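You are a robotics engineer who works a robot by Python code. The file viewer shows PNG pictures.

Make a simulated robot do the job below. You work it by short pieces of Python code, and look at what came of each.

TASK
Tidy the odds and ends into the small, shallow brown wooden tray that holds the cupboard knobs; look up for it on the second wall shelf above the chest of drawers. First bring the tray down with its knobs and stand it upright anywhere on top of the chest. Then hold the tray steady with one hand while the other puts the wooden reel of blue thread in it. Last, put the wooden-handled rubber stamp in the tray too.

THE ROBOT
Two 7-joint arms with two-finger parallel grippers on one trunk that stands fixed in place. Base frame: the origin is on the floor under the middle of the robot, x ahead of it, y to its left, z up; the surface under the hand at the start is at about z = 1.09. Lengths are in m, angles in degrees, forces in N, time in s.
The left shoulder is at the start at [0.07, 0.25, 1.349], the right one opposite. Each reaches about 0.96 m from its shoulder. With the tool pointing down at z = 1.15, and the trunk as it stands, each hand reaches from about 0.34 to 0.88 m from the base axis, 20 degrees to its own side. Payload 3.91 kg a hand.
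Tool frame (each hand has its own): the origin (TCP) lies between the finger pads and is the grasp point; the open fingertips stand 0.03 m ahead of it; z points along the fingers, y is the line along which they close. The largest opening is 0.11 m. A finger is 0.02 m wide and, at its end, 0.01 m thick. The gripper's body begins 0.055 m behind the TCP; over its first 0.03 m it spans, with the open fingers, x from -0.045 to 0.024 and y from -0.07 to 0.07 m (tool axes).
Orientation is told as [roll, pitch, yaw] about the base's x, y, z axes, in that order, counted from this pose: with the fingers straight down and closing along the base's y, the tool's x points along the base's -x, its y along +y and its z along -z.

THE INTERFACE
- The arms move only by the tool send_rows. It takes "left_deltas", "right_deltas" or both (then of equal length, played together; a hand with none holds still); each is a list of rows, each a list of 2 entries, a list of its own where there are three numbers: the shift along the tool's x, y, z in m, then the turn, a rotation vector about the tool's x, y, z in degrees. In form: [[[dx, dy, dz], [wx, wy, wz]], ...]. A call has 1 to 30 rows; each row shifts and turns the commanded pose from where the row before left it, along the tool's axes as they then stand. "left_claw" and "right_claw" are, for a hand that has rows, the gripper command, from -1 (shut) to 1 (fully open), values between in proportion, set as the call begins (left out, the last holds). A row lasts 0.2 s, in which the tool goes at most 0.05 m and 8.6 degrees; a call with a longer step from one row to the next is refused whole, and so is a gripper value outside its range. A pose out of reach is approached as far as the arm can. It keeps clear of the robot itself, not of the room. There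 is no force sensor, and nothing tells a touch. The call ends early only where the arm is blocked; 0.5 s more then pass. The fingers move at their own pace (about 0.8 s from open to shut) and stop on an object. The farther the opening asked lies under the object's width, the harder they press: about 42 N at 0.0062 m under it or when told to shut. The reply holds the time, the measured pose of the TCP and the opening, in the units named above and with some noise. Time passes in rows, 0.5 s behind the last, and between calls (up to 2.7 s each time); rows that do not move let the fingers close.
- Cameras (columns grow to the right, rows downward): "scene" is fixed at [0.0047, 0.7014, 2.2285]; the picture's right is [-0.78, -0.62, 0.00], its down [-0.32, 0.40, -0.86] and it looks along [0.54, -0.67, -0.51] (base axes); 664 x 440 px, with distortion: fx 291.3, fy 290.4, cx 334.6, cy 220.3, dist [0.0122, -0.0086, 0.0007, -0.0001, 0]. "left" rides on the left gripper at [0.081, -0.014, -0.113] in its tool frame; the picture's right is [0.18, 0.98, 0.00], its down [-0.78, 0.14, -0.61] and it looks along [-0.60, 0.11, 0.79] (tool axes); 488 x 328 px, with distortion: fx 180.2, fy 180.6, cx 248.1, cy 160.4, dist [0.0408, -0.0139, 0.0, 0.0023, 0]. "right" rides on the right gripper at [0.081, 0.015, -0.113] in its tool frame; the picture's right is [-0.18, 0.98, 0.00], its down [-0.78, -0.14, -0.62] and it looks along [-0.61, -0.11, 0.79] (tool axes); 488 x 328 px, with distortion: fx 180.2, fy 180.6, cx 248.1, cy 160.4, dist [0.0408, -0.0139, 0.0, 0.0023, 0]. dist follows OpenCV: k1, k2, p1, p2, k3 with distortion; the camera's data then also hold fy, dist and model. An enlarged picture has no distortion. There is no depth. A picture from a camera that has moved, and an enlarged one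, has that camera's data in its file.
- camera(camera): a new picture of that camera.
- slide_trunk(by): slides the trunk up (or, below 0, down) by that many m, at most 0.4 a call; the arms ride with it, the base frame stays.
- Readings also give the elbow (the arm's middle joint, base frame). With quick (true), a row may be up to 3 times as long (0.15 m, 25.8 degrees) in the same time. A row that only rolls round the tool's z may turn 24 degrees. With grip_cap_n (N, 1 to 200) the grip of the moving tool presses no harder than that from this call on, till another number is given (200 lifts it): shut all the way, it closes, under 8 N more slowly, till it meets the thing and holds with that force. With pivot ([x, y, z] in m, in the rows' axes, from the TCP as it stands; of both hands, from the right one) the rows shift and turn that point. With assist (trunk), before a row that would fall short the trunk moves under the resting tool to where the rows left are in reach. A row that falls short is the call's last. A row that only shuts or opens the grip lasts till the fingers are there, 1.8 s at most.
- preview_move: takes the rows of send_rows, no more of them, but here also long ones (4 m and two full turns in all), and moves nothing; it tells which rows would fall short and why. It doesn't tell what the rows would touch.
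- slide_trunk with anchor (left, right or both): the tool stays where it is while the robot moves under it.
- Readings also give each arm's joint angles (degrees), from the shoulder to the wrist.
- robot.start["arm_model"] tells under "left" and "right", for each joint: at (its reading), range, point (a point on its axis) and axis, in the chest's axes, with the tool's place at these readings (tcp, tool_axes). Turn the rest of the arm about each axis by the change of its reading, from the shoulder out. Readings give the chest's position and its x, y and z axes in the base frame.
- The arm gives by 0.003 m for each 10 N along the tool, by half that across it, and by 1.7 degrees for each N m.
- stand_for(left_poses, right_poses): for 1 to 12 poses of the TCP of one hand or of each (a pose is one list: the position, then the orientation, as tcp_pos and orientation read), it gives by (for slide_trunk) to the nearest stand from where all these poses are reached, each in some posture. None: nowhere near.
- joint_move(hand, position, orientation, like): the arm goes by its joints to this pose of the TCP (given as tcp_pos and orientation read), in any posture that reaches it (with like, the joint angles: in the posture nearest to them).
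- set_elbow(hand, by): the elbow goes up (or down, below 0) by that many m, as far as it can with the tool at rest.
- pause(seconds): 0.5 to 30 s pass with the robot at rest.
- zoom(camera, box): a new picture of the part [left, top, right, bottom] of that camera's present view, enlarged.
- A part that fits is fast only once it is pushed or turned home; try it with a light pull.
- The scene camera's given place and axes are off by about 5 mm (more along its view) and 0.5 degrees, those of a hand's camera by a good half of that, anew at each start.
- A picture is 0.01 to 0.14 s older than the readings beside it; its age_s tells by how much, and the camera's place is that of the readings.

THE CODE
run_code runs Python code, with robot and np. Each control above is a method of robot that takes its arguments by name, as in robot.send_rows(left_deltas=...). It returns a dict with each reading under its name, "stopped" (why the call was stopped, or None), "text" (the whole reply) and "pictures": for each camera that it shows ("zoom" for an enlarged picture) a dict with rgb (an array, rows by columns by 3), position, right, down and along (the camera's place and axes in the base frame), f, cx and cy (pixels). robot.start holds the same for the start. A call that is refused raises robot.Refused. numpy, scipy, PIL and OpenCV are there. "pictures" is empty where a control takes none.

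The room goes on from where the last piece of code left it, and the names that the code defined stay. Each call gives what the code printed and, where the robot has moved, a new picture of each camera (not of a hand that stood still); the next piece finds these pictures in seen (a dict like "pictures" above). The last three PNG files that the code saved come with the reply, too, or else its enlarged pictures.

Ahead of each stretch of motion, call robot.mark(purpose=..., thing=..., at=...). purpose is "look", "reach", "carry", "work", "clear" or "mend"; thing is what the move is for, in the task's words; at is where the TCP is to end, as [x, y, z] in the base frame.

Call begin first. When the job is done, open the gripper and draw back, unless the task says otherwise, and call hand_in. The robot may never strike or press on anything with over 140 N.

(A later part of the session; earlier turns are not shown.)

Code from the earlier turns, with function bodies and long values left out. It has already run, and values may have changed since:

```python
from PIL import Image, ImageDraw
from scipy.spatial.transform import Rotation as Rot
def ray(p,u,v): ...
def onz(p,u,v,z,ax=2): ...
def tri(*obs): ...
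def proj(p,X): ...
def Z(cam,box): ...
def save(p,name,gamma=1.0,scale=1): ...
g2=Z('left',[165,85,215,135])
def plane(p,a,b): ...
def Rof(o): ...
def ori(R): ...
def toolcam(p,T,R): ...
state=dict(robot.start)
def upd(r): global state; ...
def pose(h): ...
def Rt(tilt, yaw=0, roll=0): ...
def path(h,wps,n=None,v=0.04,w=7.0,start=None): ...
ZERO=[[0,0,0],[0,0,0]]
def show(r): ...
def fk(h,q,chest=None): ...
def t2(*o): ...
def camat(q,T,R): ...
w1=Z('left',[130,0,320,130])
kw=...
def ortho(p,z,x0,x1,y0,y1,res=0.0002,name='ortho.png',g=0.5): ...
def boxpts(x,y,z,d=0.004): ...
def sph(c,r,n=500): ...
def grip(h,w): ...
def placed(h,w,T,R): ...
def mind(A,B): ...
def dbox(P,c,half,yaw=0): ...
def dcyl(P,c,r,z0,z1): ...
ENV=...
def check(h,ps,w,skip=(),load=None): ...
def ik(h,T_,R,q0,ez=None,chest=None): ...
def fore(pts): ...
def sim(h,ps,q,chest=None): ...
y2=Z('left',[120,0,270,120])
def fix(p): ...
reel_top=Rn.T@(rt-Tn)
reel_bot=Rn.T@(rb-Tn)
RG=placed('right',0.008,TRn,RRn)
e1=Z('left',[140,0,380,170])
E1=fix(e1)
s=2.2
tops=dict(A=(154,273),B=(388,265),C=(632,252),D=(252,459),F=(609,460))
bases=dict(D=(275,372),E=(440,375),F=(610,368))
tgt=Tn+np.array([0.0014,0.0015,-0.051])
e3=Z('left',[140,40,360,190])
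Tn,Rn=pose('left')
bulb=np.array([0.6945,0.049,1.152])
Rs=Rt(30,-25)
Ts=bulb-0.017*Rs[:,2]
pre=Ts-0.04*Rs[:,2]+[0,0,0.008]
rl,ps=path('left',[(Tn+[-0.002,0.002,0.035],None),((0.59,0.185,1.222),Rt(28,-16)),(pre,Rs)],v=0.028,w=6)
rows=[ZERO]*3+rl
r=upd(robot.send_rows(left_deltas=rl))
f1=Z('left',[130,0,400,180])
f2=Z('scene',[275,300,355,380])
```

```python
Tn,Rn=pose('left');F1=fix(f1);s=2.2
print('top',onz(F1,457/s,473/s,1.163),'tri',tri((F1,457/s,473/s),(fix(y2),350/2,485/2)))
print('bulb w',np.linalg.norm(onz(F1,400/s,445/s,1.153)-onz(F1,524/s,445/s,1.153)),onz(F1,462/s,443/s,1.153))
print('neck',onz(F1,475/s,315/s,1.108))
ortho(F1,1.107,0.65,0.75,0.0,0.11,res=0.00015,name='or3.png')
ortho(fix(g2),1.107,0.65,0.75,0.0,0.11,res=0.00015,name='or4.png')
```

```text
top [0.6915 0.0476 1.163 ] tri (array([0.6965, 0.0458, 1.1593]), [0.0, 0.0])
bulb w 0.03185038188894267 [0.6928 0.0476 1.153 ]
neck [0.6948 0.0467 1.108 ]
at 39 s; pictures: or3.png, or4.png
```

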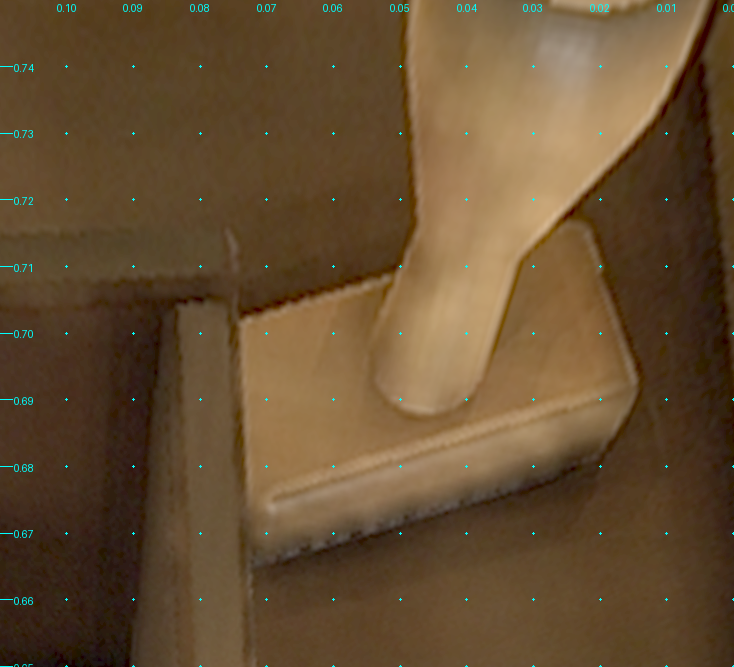

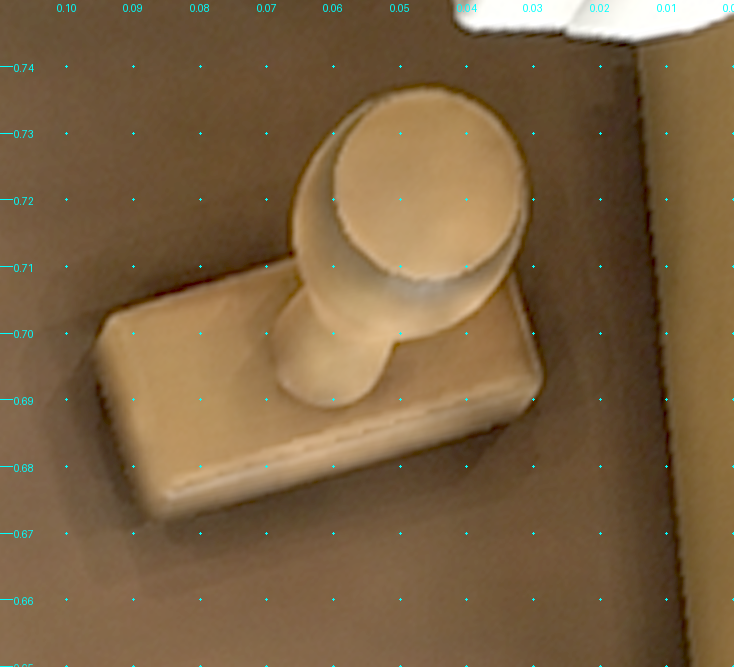

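```python
bulb=np.array([0.695,0.047,1.150]);Ts=bulb-0.016*Rs[:,2];print(Ts)
ENV['stamp']=lambda P:min(dcyl(P,(0.695,0.047),0.016,1.13,1.161),dbox(P,(0.695,0.047,1.10),(0.015,0.031,0.01),17))
TRn,RRn=pose('right')
rr,pr=path('right',[(TRn-0.03*RRn[:,2]+[0,0,0.006],None),((0.465,0.055,1.225),None),((0.43,-0.08,1.29),None)],v=0.036)
rl,ps=path('left',[(Ts-0.022*Rs[:,2],Rs),(Ts,Rs)],n=5)
n=len(rr)+2
rr=[ZERO]*2+rr;pr=[pr[0]]*2+pr
k=n-len(rl)-1;rl=[ZERO]*k+rl+[ZERO];ps=[ps[0]]*k+ps+[ps[-1]]
print(n,[mind(placed('left',0.048,*a),placed('right',0.022,*b))[0] for a,b in zip(ps,pr)])
check('left',ps,0.048);check('right',pr,0.022,skip=('rightw',))
pv=robot.preview_move(left_deltas=rl,right_deltas=rr)['text'];print(pv)
if pv.startswith('every'):
    robot.mark(purpose='reach',thing='wooden-handled rubber stamp',at=list(Ts))
    r=upd(robot.send_rows(left_deltas=rl,right_deltas=rr,left_claw=-0.13,right_claw=-0.58));show(r)
    f3=Z('left',[170,50,330,180]);save(f3,'f3.png',0.5,2.2)
    f4=Z('scene',[275,300,355,380]);save(f4,'f4.png',0.5,1.5)
```

```text
[0.6877 0.0504 1.1639]
12 [0.0236, 0.0236, 0.0236, 0.0227, 0.0296, 0.0483, 0.0473, 0.0528, 0.0724, 0.103, 0.1322, 0.1469, 0.152]
{'shelf': (0.0464, 'wrist', 0), 'carton': (0.0166, 'body', 12), 'back': (0.0231, 'f1', 9), 'front': (0.0515, 'cam', 11), 'leftw': (0.1475, 'body', 10), 'rightw': (0.024, 'f1', 9), 'stamp': (0.008, 'f1', 10)}
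{'shelf': (0.2444, 'motor', 0), 'carton': (0.0719, 'body', 0), 'back': (0.0778, 'f1', 0), 'front': (0.003, 'f1', 0), 'leftw': (0.1241, 'body', 0), 'stamp': (0.1035, 'f2', 2)}
right hand would fall short: row 11, 12 (row 11: joint 4 at its end (1 is at the shoulder); short by 0.02 m and 0.0 degrees; the last pose is in reach with the trunk moved by -0.1 m; with assist the robot looks for a place from which the rows are in reach)
at 39 s; pictures: scene
```

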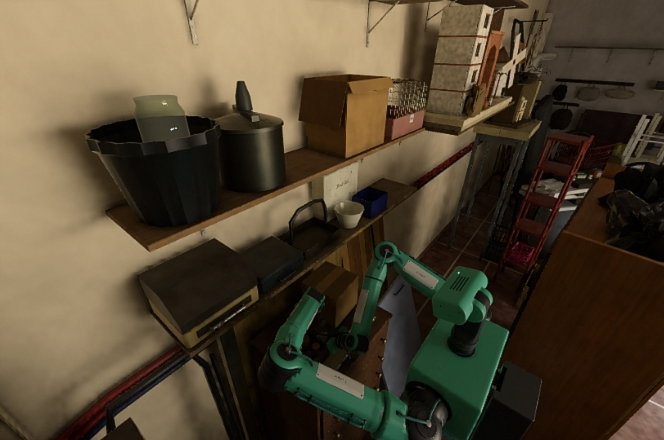

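```python
rr,pr=path('right',[(TRn-0.03*RRn[:,2]+[0,0,0.006],None),((0.47,0.06,1.222),Rt(55,2)),((0.455,-0.04,1.265),Rt(45,2))],v=0.034)
rl,ps=path('left',[(Ts-0.022*Rs[:,2],Rs),(Ts,Rs)],n=5)
n=len(rr)+2
rr=[ZERO]*2+rr;pr=[pr[0]]*2+pr
k=n-len(rl)-1;rl=[ZERO]*k+rl+[ZERO];ps=[ps[0]]*k+ps+[ps[-1]]
print(n,[mind(placed('left',0.048,*a),placed('right',0.022,*b))[0] for a,b in zip(ps,pr)])
check('right',pr,0.022,skip=('rightw',))
pv=robot.preview_move(left_deltas=rl,right_deltas=rr)['text'];print(pv)
if pv.startswith('every'):
    robot.mark(purpose='reach',thing='wooden-handled rubber stamp',at=list(Ts))
    r=upd(robot.send_rows(left_deltas=rl,right_deltas=rr,left_claw=-0.13,right_claw=-0.58));show(r)
    f3=Z('left',[170,50,330,180]);save(f3,'f3.png',0.5,2.2)
    f4=Z('scene',[275,300,355,380]);save(f4,'f4.png',0.5,1.5)
```

```text
11 [0.0236, 0.0236, 0.0236, 0.0227, 0.0285, 0.0466, 0.0457, 0.0436, 0.0606, 0.0867, 0.1064, 0.1127]
{'shelf': (0.2444, 'motor', 0), 'carton': (0.0719, 'body', 0), 'back': (0.0778, 'f1', 0), 'front': (0.003, 'f1', 0), 'leftw': (0.1241, 'body', 0), 'stamp': (0.1035, 'f2', 2)}
every row is in reach
time: 42.5
left_tcp_pos: [0.686, 0.051, 1.1622]
left_orientation: [0.1, -29.8, -24.6]
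left_width: 0.0483
left_joint angles: [110.0, 23.4, -119.0, 95.1, -97.8, 47.5, -127.1]
left_elbow: [0.4255, 0.3939, 1.4595]
right_tcp_pos: [0.456, -0.0394, 1.2656]
right_orientation: [0.2, -45.0, 2.0]
right_width: 0.0227
right_joint angles: [124.1, 21.3, -107.2, 136.0, -113.4, 81.8, -63.6]
right_elbow: [0.3882, -0.3785, 1.5468]
left joints allow a turn about the tool's z of: [40.0, -310.0]
right joints allow a turn about the tool's z of: [250.0, -130.0]
trunk travel left (down, up): [-0.774, 0.166]
chest position: [0.0048, -0.0012, 1.3387]
chest axes: [[1.0, 0.0, -0.004], [0.0, 1.0, -0.0001], [0.004, 0.0001, 1.0]]
at 42 s; pictures: scene, right, left, f3.png, f4.png
```

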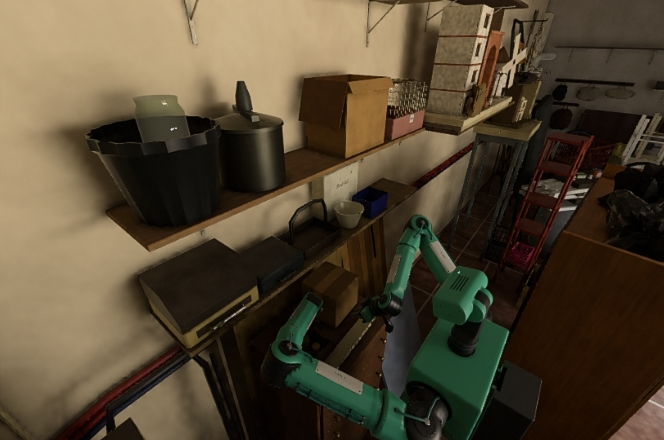

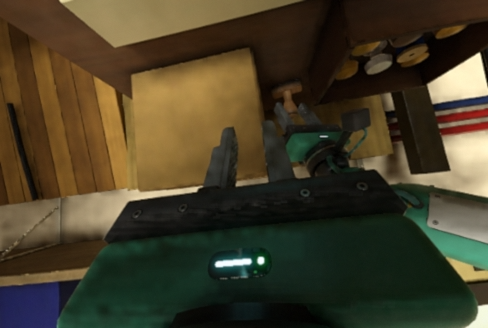

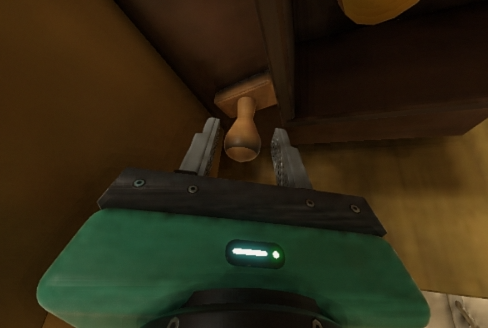

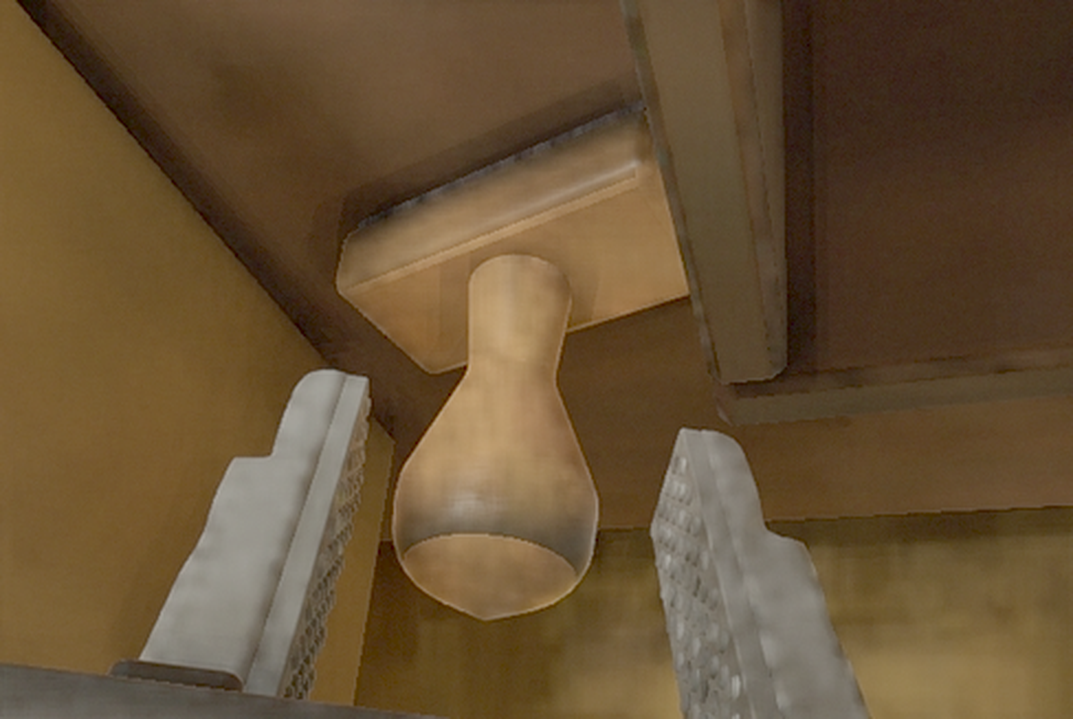

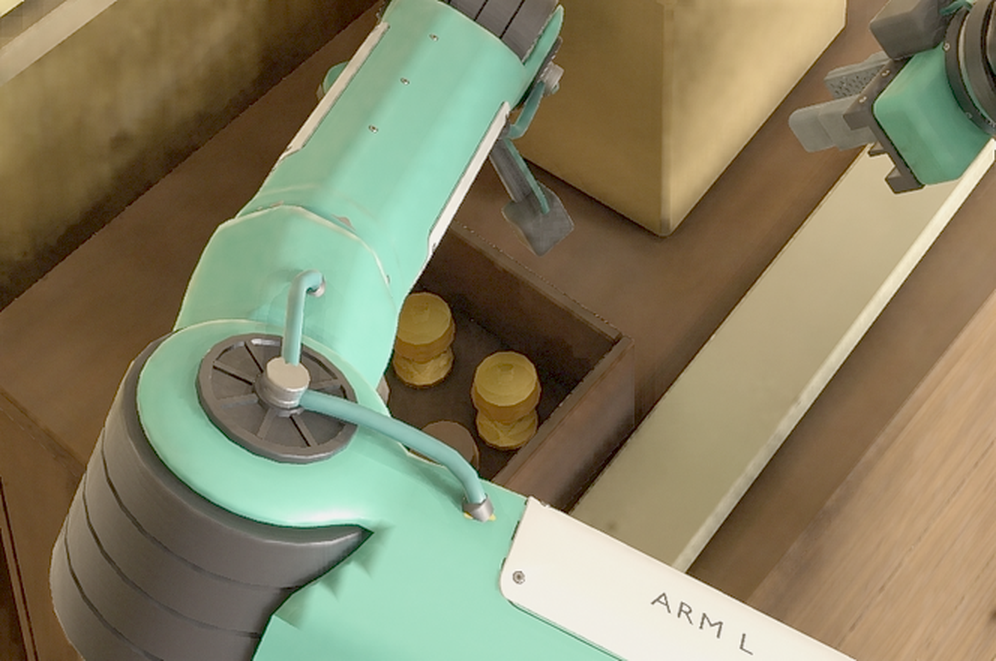

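```python
Tn,Rn=pose('left');F3=fix(f3);s=2.2
b_=onz(F3,496/s,512/s,1.150);print('bulb',b_,Rn.T@(b_-Tn),'w',np.linalg.norm(onz(F3,393/s,512/s,1.150)-onz(F3,599/s,512/s,1.150)),'neck',onz(F3,520/s,285/s,1.107))
f5=Z('right',[310,0,488,110]);save(f5,'f5.png',0.5,2)
robot.mark(purpose='reach',thing='wooden-handled rubber stamp',at=list(Tn))
r=upd(robot.send_rows(left_deltas=[ZERO],left_claw=-1,grip_cap_n=25));show(r)
f6=Z('left',[170,50,330,180]);save(f6,'f6.png',0.5,2.2)
```

```text
bulb [0.694  0.0464 1.15  ] [-0.0019 -0.0009  0.0152] w 0.03131024770815656 neck [0.6949 0.0461 1.107 ]
time: 43.8
left_tcp_pos: [0.6862, 0.0515, 1.1623]
left_orientation: [-0.1, -29.9, -24.4]
left_width: 0.0296
left_joint angles: [110.0, 23.5, -118.9, 94.9, -97.6, 47.5, -127.4]
left_elbow: [0.4255, 0.3939, 1.4595]
right_tcp_pos: [0.4558, -0.0395, 1.2657]
right_orientation: [0.3, -45.0, 2.0]
right_width: 0.0227
right_joint angles: [124.1, 21.3, -107.2, 136.0, -113.4, 81.8, -63.6]
right_elbow: [0.3882, -0.3785, 1.5468]
left joints allow a turn about the tool's z of: [40.0, -310.0]
trunk travel left (down, up): [-0.774, 0.166]
chest position: [0.0046, -0.0013, 1.3387]
chest axes: [[1.0, 0.0, -0.0039], [0.0, 1.0, 0.0], [0.0039, 0.0, 1.0]]
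at 44 s; pictures: scene, left, f5.png, f6.png
```

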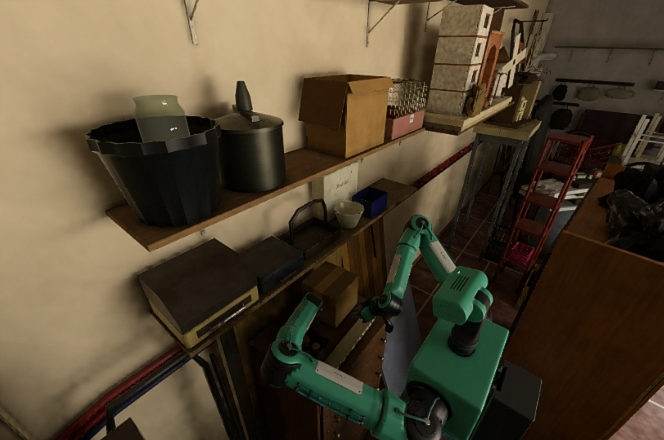

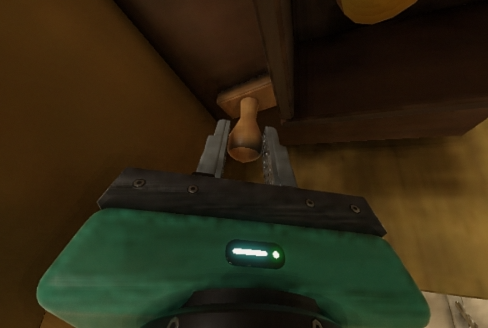

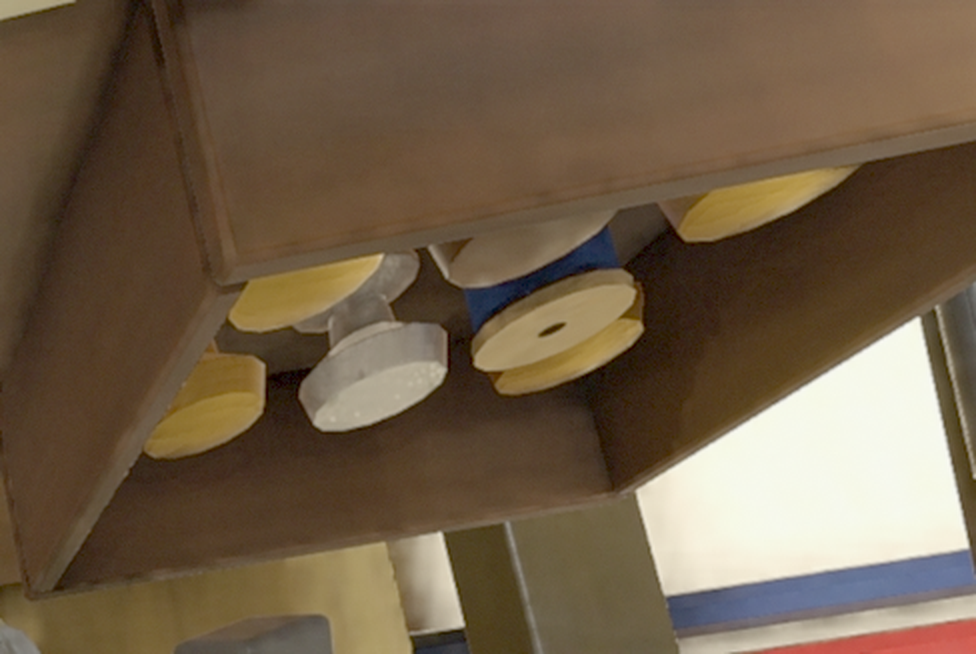

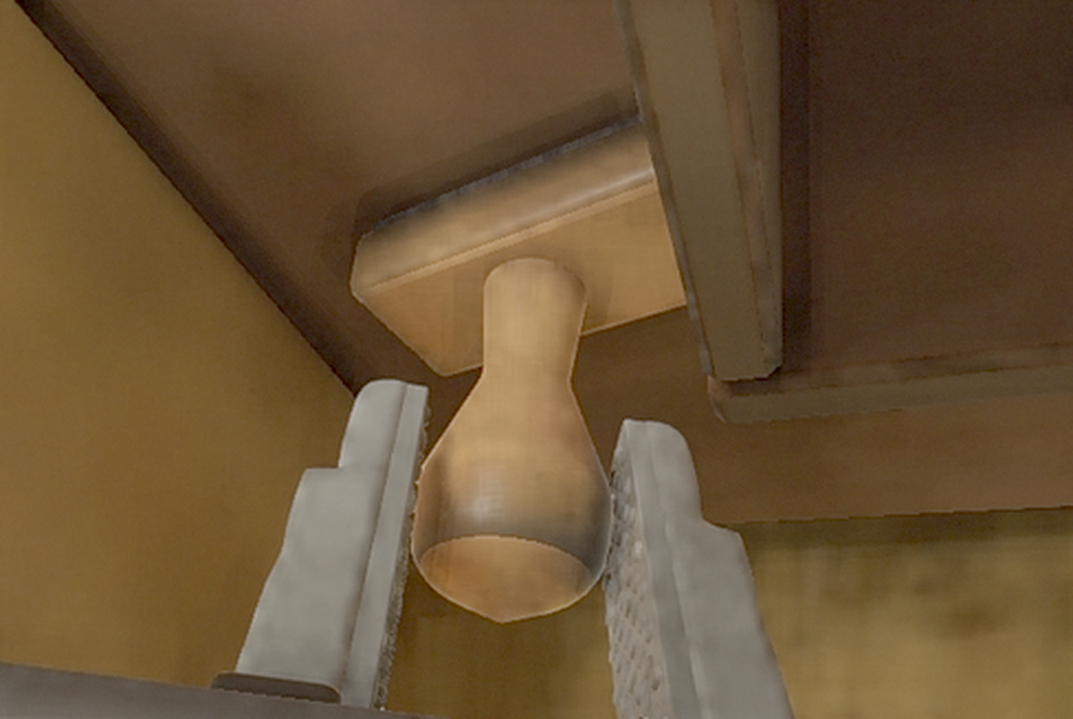

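```python
Tn,Rn=pose('left');F6=fix(f6);s=2.2
a_=onz(F6,360/s,293/s,1.107);b_=onz(F6,652/s,183/s,1.107);c_=onz(F6,445/s,376/s,1.107);d_=onz(F6,686/s,305/s,1.107);nk=onz(F6,535/s,289/s,1.107)
print(a_,b_,c_,d_,nk,np.degrees(np.arctan2(*(b_-a_)[[1,0]])),np.degrees(np.arctan2(*(d_-c_)[[1,0]])))
print('reel',tri((f5,552/2,329/2),(fix(e3),514/2.2,498/2.2)),onz(f5,552/2,329/2,1.142))
syaw=np.mean([np.degrees(np.arctan2(*(b_-a_)[[1,0]])),np.degrees(np.arctan2(*(d_-c_)[[1,0]]))])-90
So=np.array([nk[0],nk[1],1.090]);SR=Rot.from_euler('z',syaw,degrees=True).as_matrix()
So_t=Rn.T@(So-Tn);SR_t=Rn.T@SR
def toolfor(L,phi,yaw=2.0):
    # L: middle of the base's far bottom edge; phi: handle leans to +x
    S=Rot.from_euler('z',yaw,degrees=True).as_matrix()@Rot.from_euler('y',phi,degrees=True).as_matrix()
    O=np.array(L)-S@np.array([0.0147,0,0]);R=S@SR_t.T;return O-R@So_t,R
sload=np.r_[boxpts((-.015,.015),(-.031,.031),(0,.018)),sph((0,0,.06),.016,100)]@SR_t.T+So_t
ENV.pop('stamp',None)
Th,Rh=toolfor((0.5885,0.131,1.166),24);print(Th,ori(Rh))
wp=[(Tn+[0.004,-0.002,0.04],Rt(31,-25)),(Tn+[-0.012,0.004,0.09],Rt(31,-27)),((0.635,0.10,1.258),Rt(22,-33)),(Th,Rh)]
rl,ps=path('left',wp,v=0.028,w=5.5);print(len(rl))
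check('left',ps,0.03,load=sload)
TRn,RRn=pose('right');RG=placed('right',0.022,TRn,RRn)
print([mind(placed('left',0.03,*p),RG)[0] for p in ps[-3:]])
print([round(float(fore(pts)),3) for q,pts in sim('left',ps,state['left_joint angles'])])
ins=[toolfor((0.5885,0.131,1.129),24),toolfor((0.601,0.131,1.127),24),toolfor((0.600,0.131,1.125),0),toolfor((0.599,0.131,1.100),0)]
for p in ins: print(p[0],ori(p[1]),mind(placed('left',0.036,*p),RG));check('left',[p],0.036,load=sload)
r2,_=path('left',wp+ins);print(len(r2),robot.preview_move(left_deltas=r2)['text'])
```

```text
[0.6925 0.0173 1.107 ] [0.677  0.0701 1.107 ] [0.7176 0.0241 1.107 ] [0.7043 0.0719 1.107 ] [0.6964 0.0476 1.107 ] 106.33957777199078 105.61378447144986
reel (array([0.5816, 0.1999, 1.1422]), [0.003, 0.003]) [0.5758 0.1963 1.142 ]
[0.5963 0.1379 1.2416] [-15.6577 -10.765  -32.865 ]
12
{'shelf': (0.0276, 'wrist', 12), 'carton': (0.016, 'body', 2), 'back': (0.0138, 'load', 4), 'front': (0.0485, 'load', 12), 'leftw': (0.0988, 'load', 12), 'rightw': (0.0133, 'load', 12)}
[0.1554, 0.1587, 0.1598]
[0.116, 0.111, 0.099, 0.087, 0.086, 0.098, 0.104, 0.106, 0.104, 0.1, 0.094, 0.088, 0.086]
[0.5963 0.1379 1.2046] [-15.6577 -10.765  -32.865 ] (0.1549, 'body', 'f1')
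{'shelf': (0.0322, 'wrist', 0), 'carton': (0.1175, 'load', 0), 'back': (0.0335, 'f1', 0), 'front': (0.045, 'load', 0), 'leftw': (0.0921, 'body', 0), 'rightw': (0.0117, 'load', 0)}
[0.6088 0.1379 1.2026] [-15.6577 -10.765  -32.865 ] (0.1612, 'body', 'f1')
{'shelf': (0.0204, 'wrist', 0), 'carton': (0.1167, 'load', 0), 'back': (0.0211, 'f1', 0), 'front': (0.0575, 'load', 0), 'leftw': (0.0906, 'body', 0), 'rightw': (0.0113, 'load', 0)}
[0.5764 0.1368 1.1973] [ -0.1    -29.9    -38.3767] (0.1273, 'body', 'f1')
{'shelf': (0.1278, 'wrist', 0), 'carton': (0.117, 'load', 0), 'back': (0.0432, 'f1', 0), 'front': (0.0436, 'f2', 0), 'leftw': (0.0887, 'body', 0), 'rightw': (0.0113, 'load', 0)}
[0.5754 0.1368 1.1723] [ -0.1    -29.9    -38.3767] (0.1283, 'body', 'f1')
{'shelf': (0.1359, 'wrist', 0), 'carton': (0.1171, 'load', 0), 'back': (0.041, 'f1', 0), 'front': (0.0311, 'f2', 0), 'leftw': (0.0695, 'body', 0), 'rightw': (0.0114, 'load', 0)}
15 every row is in reach
at 44 s; pictures: scene
```

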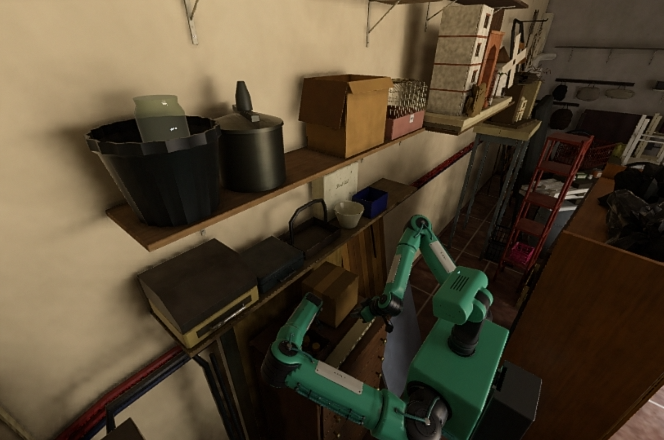

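```python
wp=[(Tn+[0.003,0.0,0.048],Rt(31,-25)),(Tn+[-0.008,0.004,0.094],Rt(32,-27)),((0.635,0.10,1.26),Rt(23,-33)),(Th,Rh)]
rl,ps=path('left',wp,v=0.028,w=5.5);check('left',ps,0.03,load=sload)
robot.mark(purpose='carry',thing='wooden-handled rubber stamp',at=list(Th))
r=upd(robot.send_rows(left_deltas=rl));show(r)
j1=Z('left',[130,0,400,180]);save(j1,'j1.png',0.5,2.2)
j2=Z('right',[310,0,488,130]);save(j2,'j2.png',0.5,2)
j3=Z('scene',[275,300,355,380]);save(j3,'j3.png',0.5,1.5)
```

```text
{'shelf': (0.0276, 'wrist', 12), 'carton': (0.0175, 'body', 0), 'back': (0.0139, 'load', 0), 'front': (0.0485, 'load', 12), 'leftw': (0.0988, 'load', 12), 'rightw': (0.0133, 'load', 12)}
time: 46.7
left_tcp_pos: [0.5981, 0.1372, 1.2426]
left_orientation: [-15.3, -10.7, -33.0]
left_width: 0.0295
left_joint angles: [113.3, 39.6, -109.2, 99.1, -62.4, 68.2, -161.7]
left_elbow: [0.37, 0.4903, 1.4614]
right_tcp_pos: [0.4559, -0.0389, 1.2656]
right_orientation: [0.2, -45.0, 2.0]
right_width: 0.0227
right_joint angles: [124.0, 21.3, -107.2, 136.0, -113.4, 81.8, -63.6]
right_elbow: [0.3882, -0.3785, 1.5468]
left joints allow a turn about the tool's z of: [10.0, -350.0]
trunk travel left (down, up): [-0.774, 0.166]
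chest position: [0.0046, -0.0008, 1.339]
chest axes: [[1.0, 0.0, -0.0039], [0.0, 1.0, -0.0004], [0.0039, 0.0004, 1.0]]
at 47 s; pictures: scene, left, j1.png, j2.png, j3.png
```

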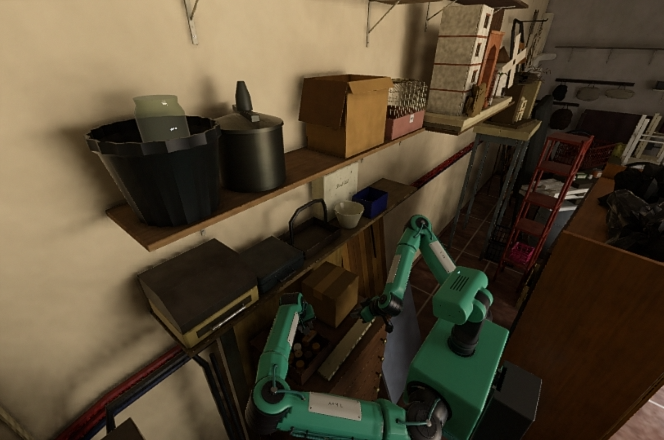

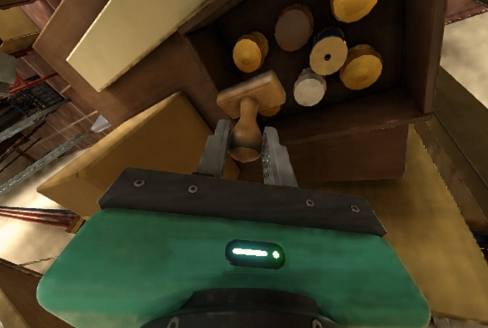

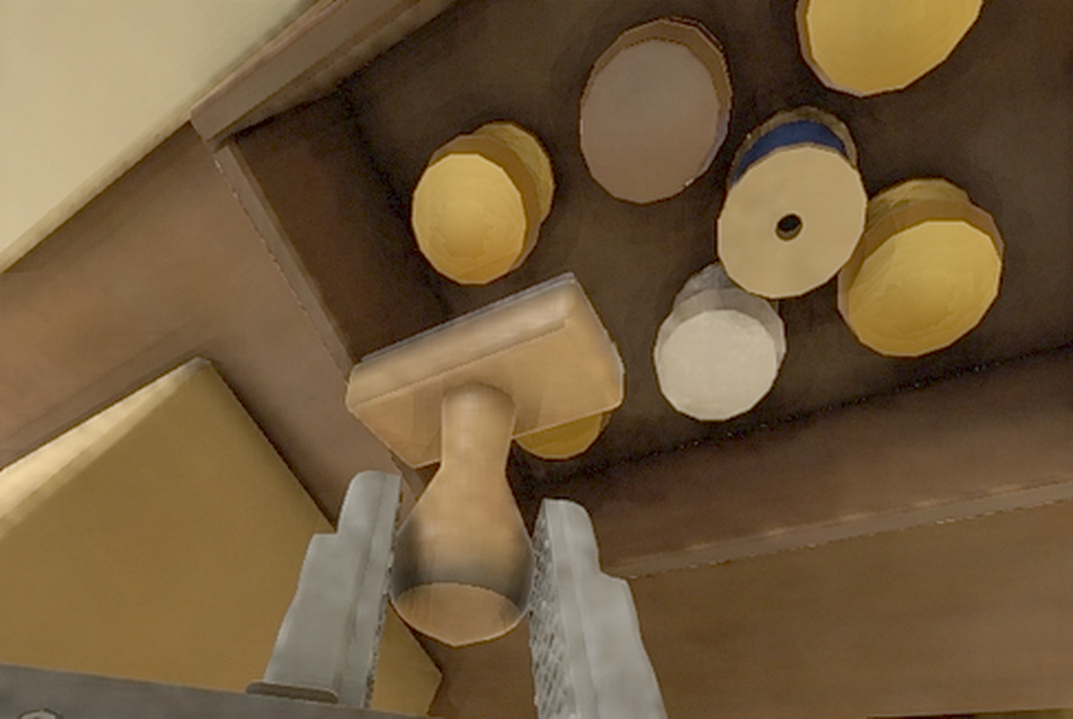

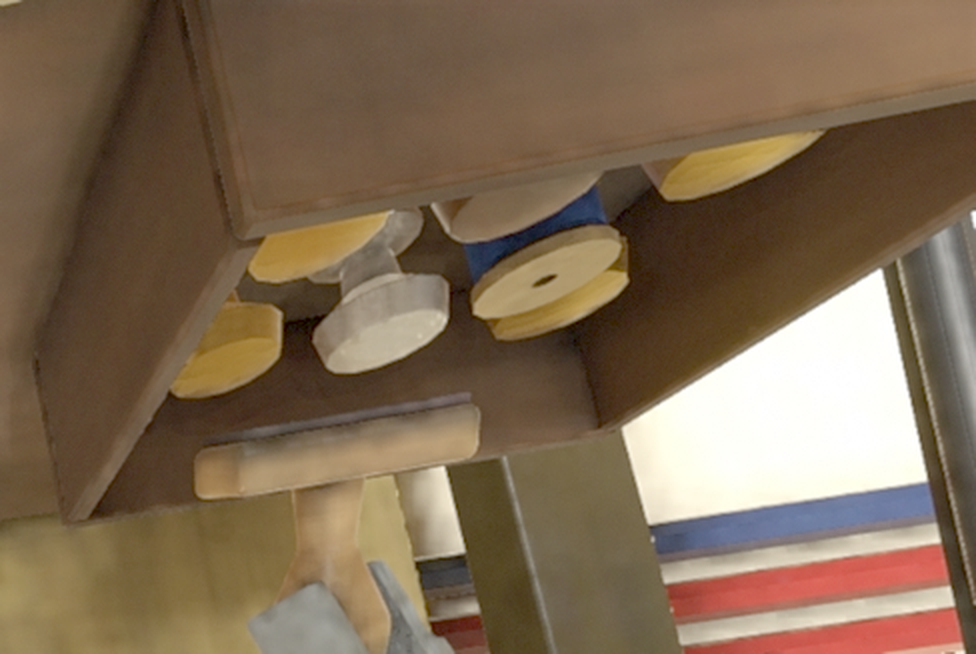

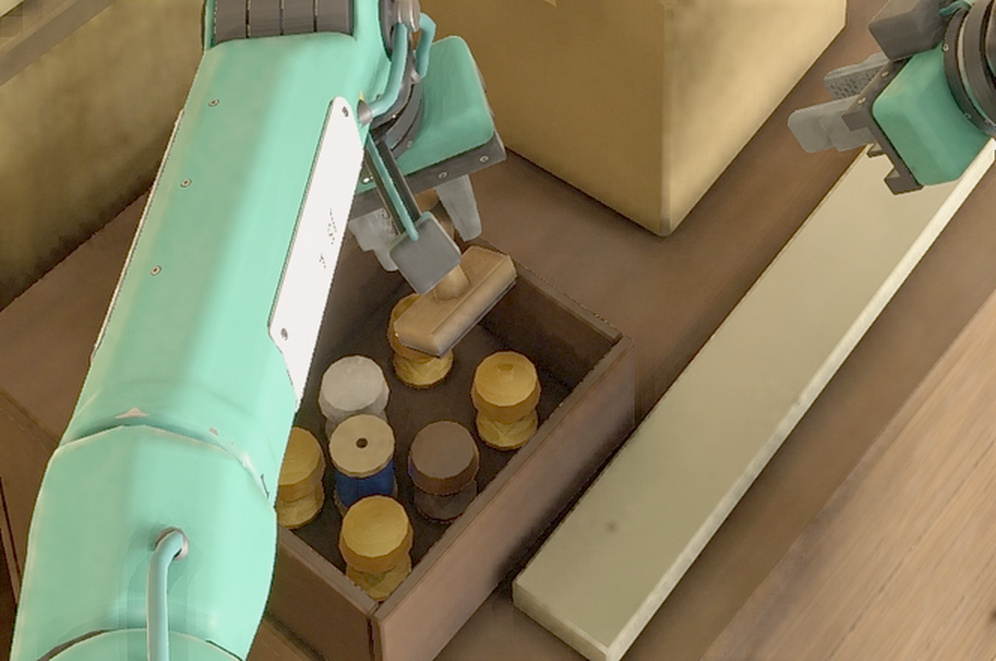

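```python
Tn,Rn=pose('left');J1=fix(j1);s=2.2
for k,uv in dict(A=(469,218),B=(650,121),E=(717,365),F=(916,288)).items(): print(k,onz(J1,uv[0]/s,uv[1]/s,1.136))
print('D far edge',onz(J1,558/s,459/s,1.136),'A far edge',onz(J1,490/s,281/s,1.136))
print('A tri with right cam',tri((J1,717/s,365/s),(j2,385/2,340/2)),'reel',tri((J1,788/s,226/s),(j2,545/2,280/2)))
print('right wall inner rim',onz(J1,232/s,140/s,1.159),onz(J1,355/s,350/s,1.159))
S=Rn@SR_t;O=Tn+Rn@So_t;print('O',O,'L',O+S@np.array([0.0147,0,0]),Rot.from_matrix(S).as_euler('xyz',degrees=True))
def overlay(p,name,sc):
    im=Image.fromarray((255*(p['rgb']/255.)**0.5).astype(np.uint8));im=im.resize((int(im.width*sc),int(im.height*sc)),Image.LANCZOS);d=ImageDraw.Draw(im)
    for z,col in((0,'red'),(0.017,'cyan')):
        P=[tuple(proj(p,O+S@np.array([a*.0147,b*.031,z]))*sc) for a,b in((-1,-1),(-1,1),(1,1),(1,-1),(-1,-1))];d.line(P,fill=col)
    im.save(name)
overlay(J1,'ov1.png',2.2);overlay(j2,'ov2.png',2)
```

```text
A [0.5533 0.1256 1.136 ]
B [0.5501 0.1743 1.136 ]
E [0.6105 0.1767 1.136 ]
F [0.6053 0.2236 1.136 ]
D far edge [0.6267 0.1241 1.136 ] A far edge [0.5696 0.1247 1.136 ]
A tri with right cam (array([0.6118, 0.1764, 1.1325]), [0.0003, 0.0003]) reel (array([0.5803, 0.1993, 1.1399]), [0.0007, 0.0007])
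right wall inner rim [0.5148 0.0871 1.159 ] [0.5682 0.09   1.159 ]
O [0.577  0.1303 1.1729] L [0.5905 0.1308 1.167 ] [ 0.3558 23.8518  2.0759]
at 47 s; pictures: ov1.png, ov2.png
```

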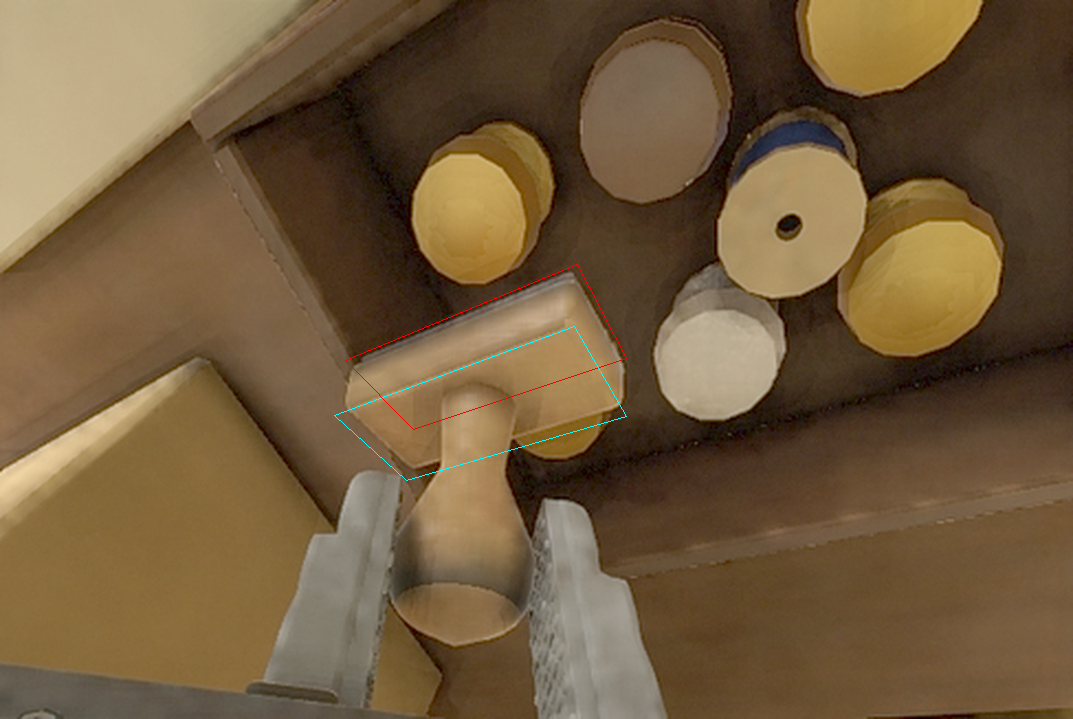

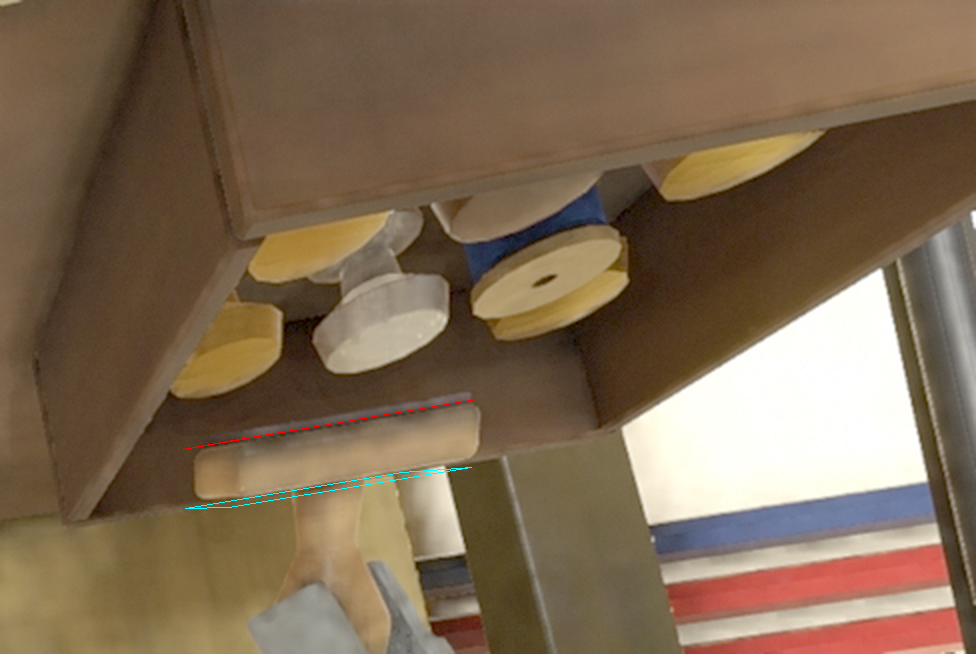

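```python
wp=[toolfor((0.5885,0.128,1.140),24),toolfor((0.591,0.128,1.128),24),toolfor((0.600,0.128,1.1245),23)]
rl,ps=path('left',wp,v=0.009,w=5);print(len(rl));check('left',ps,0.03,load=sload)
robot.mark(purpose='carry',thing='wooden-handled rubber stamp',at=list(wp[-1][0]))
r=upd(robot.send_rows(left_deltas=rl));show(r)
Tn,Rn=pose('left');S=Rn@SR_t;O=Tn+Rn@So_t;print('L',O+S@np.array([0.0147,0,0]))
j1=Z('left',[130,0,400,180]);overlay(fix(j1),'ov1.png',2.2)
j2=Z('right',[310,0,488,130]);overlay(j2,'ov2.png',2)
j3=Z('scene',[290,325,335,370]);save(j3,'j3.png',0.5,1.5)
```

```text
8
{'shelf': (0.0262, 'wrist', 0), 'carton': (0.1138, 'load', 8), 'back': (0.024, 'f1', 8), 'front': (0.0449, 'load', 4), 'leftw': (0.0905, 'body', 8), 'rightw': (0.0084, 'load', 8)}
time: 49.3
left_tcp_pos: [0.6061, 0.136, 1.1994]
left_orientation: [-15.3, -11.7, -33.2]
left_width: 0.0295
left_joint angles: [110.1, 39.0, -111.2, 98.8, -65.0, 63.6, -162.5]
left_elbow: [0.3767, 0.4849, 1.4401]
right_tcp_pos: [0.4561, -0.0375, 1.267]
right_orientation: [0.2, -45.0, 2.0]
right_width: 0.0227
right_joint angles: [124.2, 21.4, -107.0, 135.9, -113.1, 81.8, -63.9]
right_elbow: [0.3858, -0.3779, 1.5451]
left joints allow a turn about the tool's z of: [10.0, -350.0]
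trunk travel left (down, up): [-0.774, 0.166]
chest position: [0.005, 0.0007, 1.3375]
chest axes: [[1.0, 0.0, -0.0039], [0.0, 1.0, -0.0006], [0.0039, 0.0006, 1.0]]
L [0.5995 0.1289 1.1237]
at 49 s; pictures: scene, left, ov1.png, ov2.png, j3.png
```

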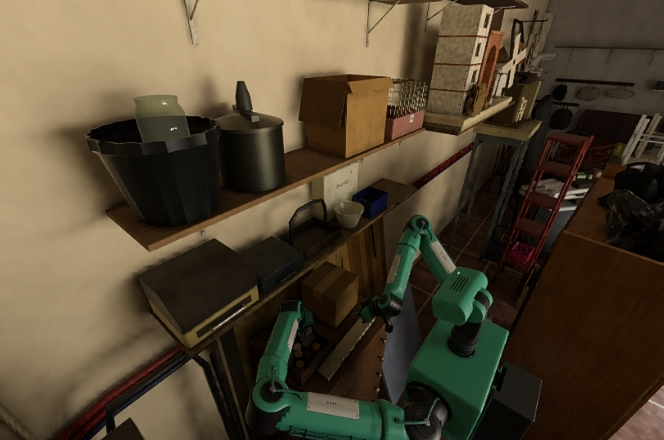

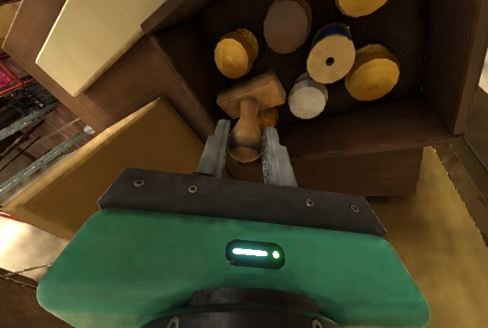

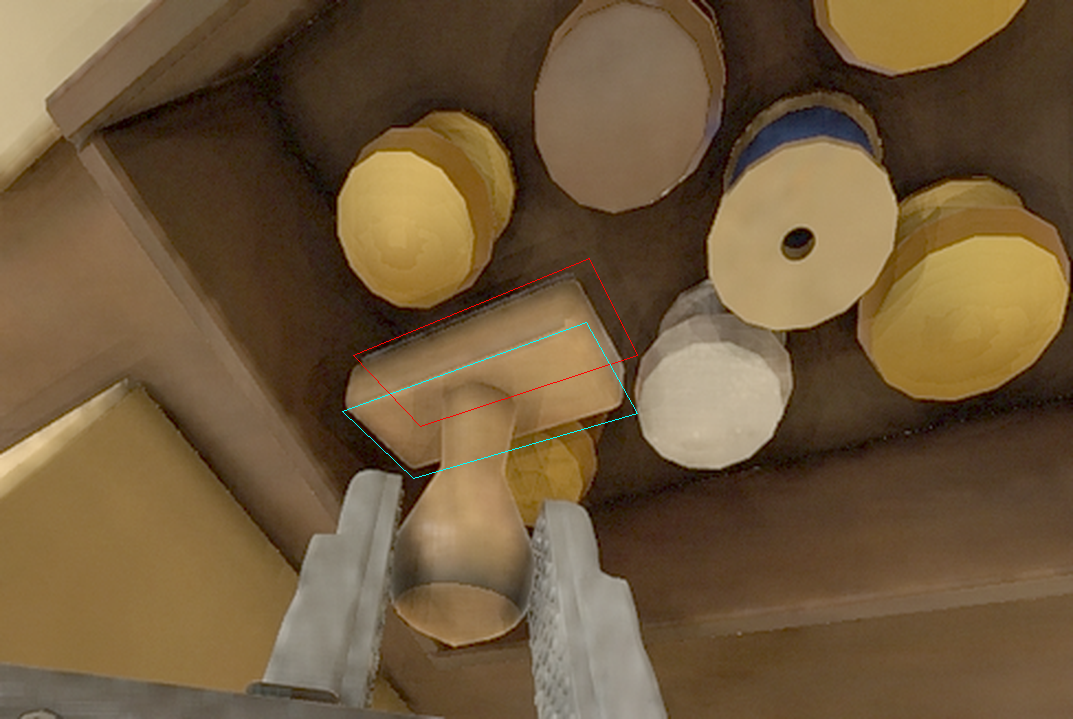

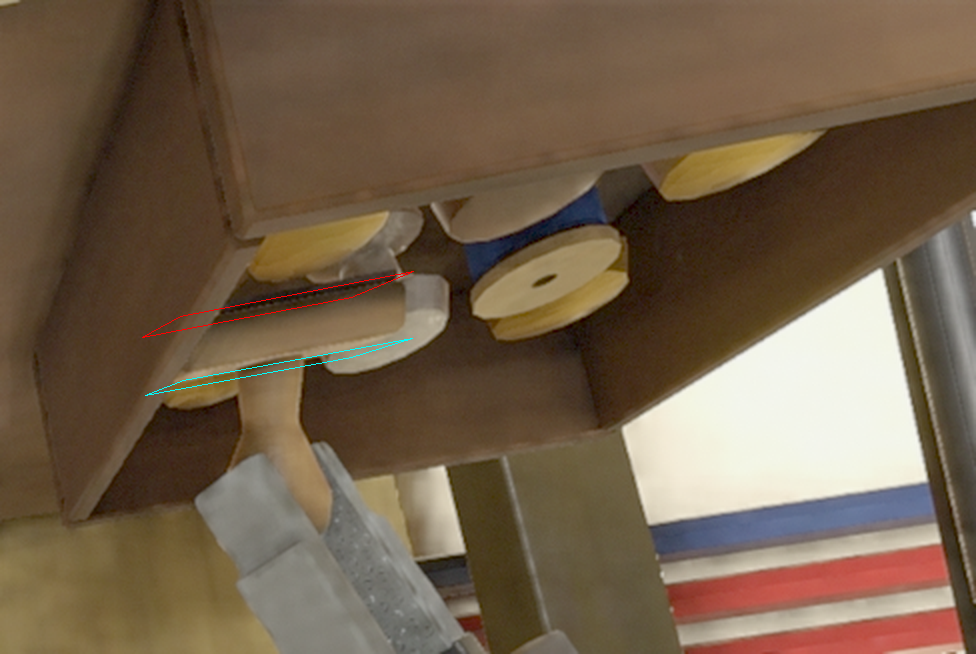

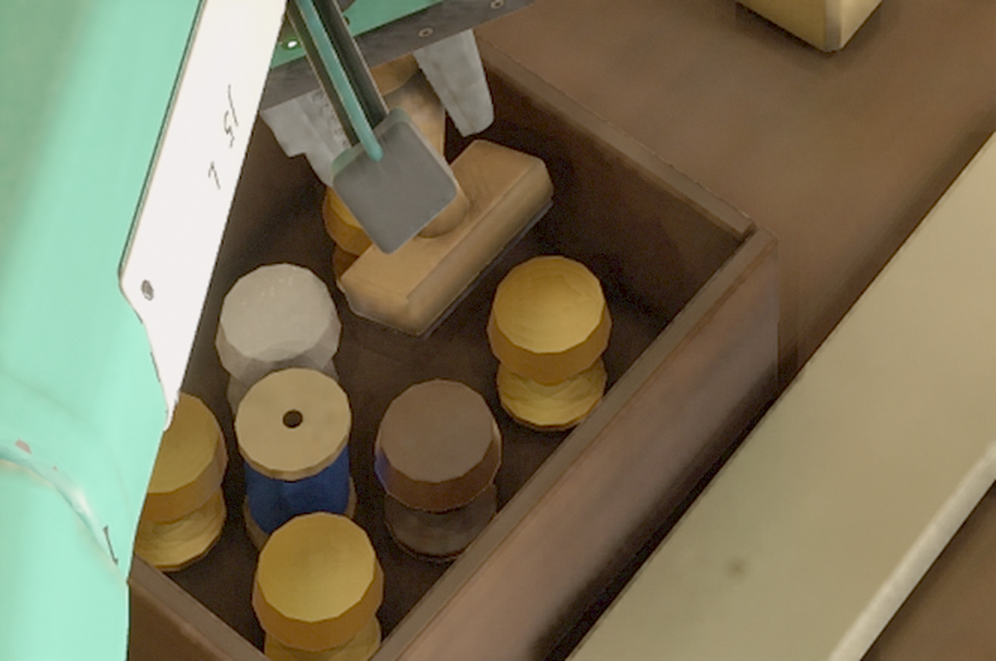

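```python
wp=[toolfor((0.600,0.128,1.1225),8),toolfor((0.5995,0.128,1.116),0),toolfor((0.599,0.128,1.0993),0)]
rl,ps=path('left',wp,v=0.012,w=5.5);print(len(rl));check('left',ps,0.036,load=sload)
robot.mark(purpose='carry',thing='wooden-handled rubber stamp',at=list(wp[-1][0]))
r=upd(robot.send_rows(left_deltas=rl));show(r)
Tn,Rn=pose('left');S=Rn@SR_t;O=Tn+Rn@So_t;print('L',O+S@np.array([0.0147,0,0]),Rot.from_matrix(S).as_euler('xyz',degrees=True))
j1=Z('left',[130,0,400,180]);overlay(fix(j1),'ov1.png',2.2)
j2=Z('right',[310,0,488,130]);overlay(j2,'ov2.png',2)
j3=Z('scene',[290,325,335,370]);save(j3,'j3.png',0.5,1.5)
```

```text
8
{'shelf': (0.0268, 'wrist', 0), 'carton': (0.1139, 'load', 4), 'back': (0.0222, 'f1', 0), 'front': (0.0307, 'f2', 8), 'leftw': (0.0713, 'body', 8), 'rightw': (0.0083, 'load', 4)}
time: 51.2
left_tcp_pos: [0.5761, 0.1318, 1.1717]
left_orientation: [-0.3, -29.7, -38.3]
left_width: 0.0295
left_joint angles: [113.7, 43.5, -118.7, 118.1, -99.8, 47.2, -139.4]
left_elbow: [0.3504, 0.5136, 1.4523]
right_tcp_pos: [0.4563, -0.0374, 1.2669]
right_orientation: [0.2, -45.0, 2.0]
right_width: 0.0227
right_joint angles: [124.2, 21.4, -107.1, 135.9, -113.1, 81.8, -63.9]
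right_elbow: [0.3858, -0.3779, 1.5451]
left joints allow a turn about the tool's z of: [30.0, -320.0]
trunk travel left (down, up): [-0.774, 0.166]
chest position: [0.0049, 0.0007, 1.3378]
chest axes: [[1.0, 0.0, -0.0038], [0.0, 1.0, -0.0006], [0.0038, 0.0006, 1.0]]
L [0.5994 0.126  1.0993] [-0.0029  0.2648  1.9773]
at 51 s; pictures: scene, left, ov1.png, ov2.png, j3.png
```

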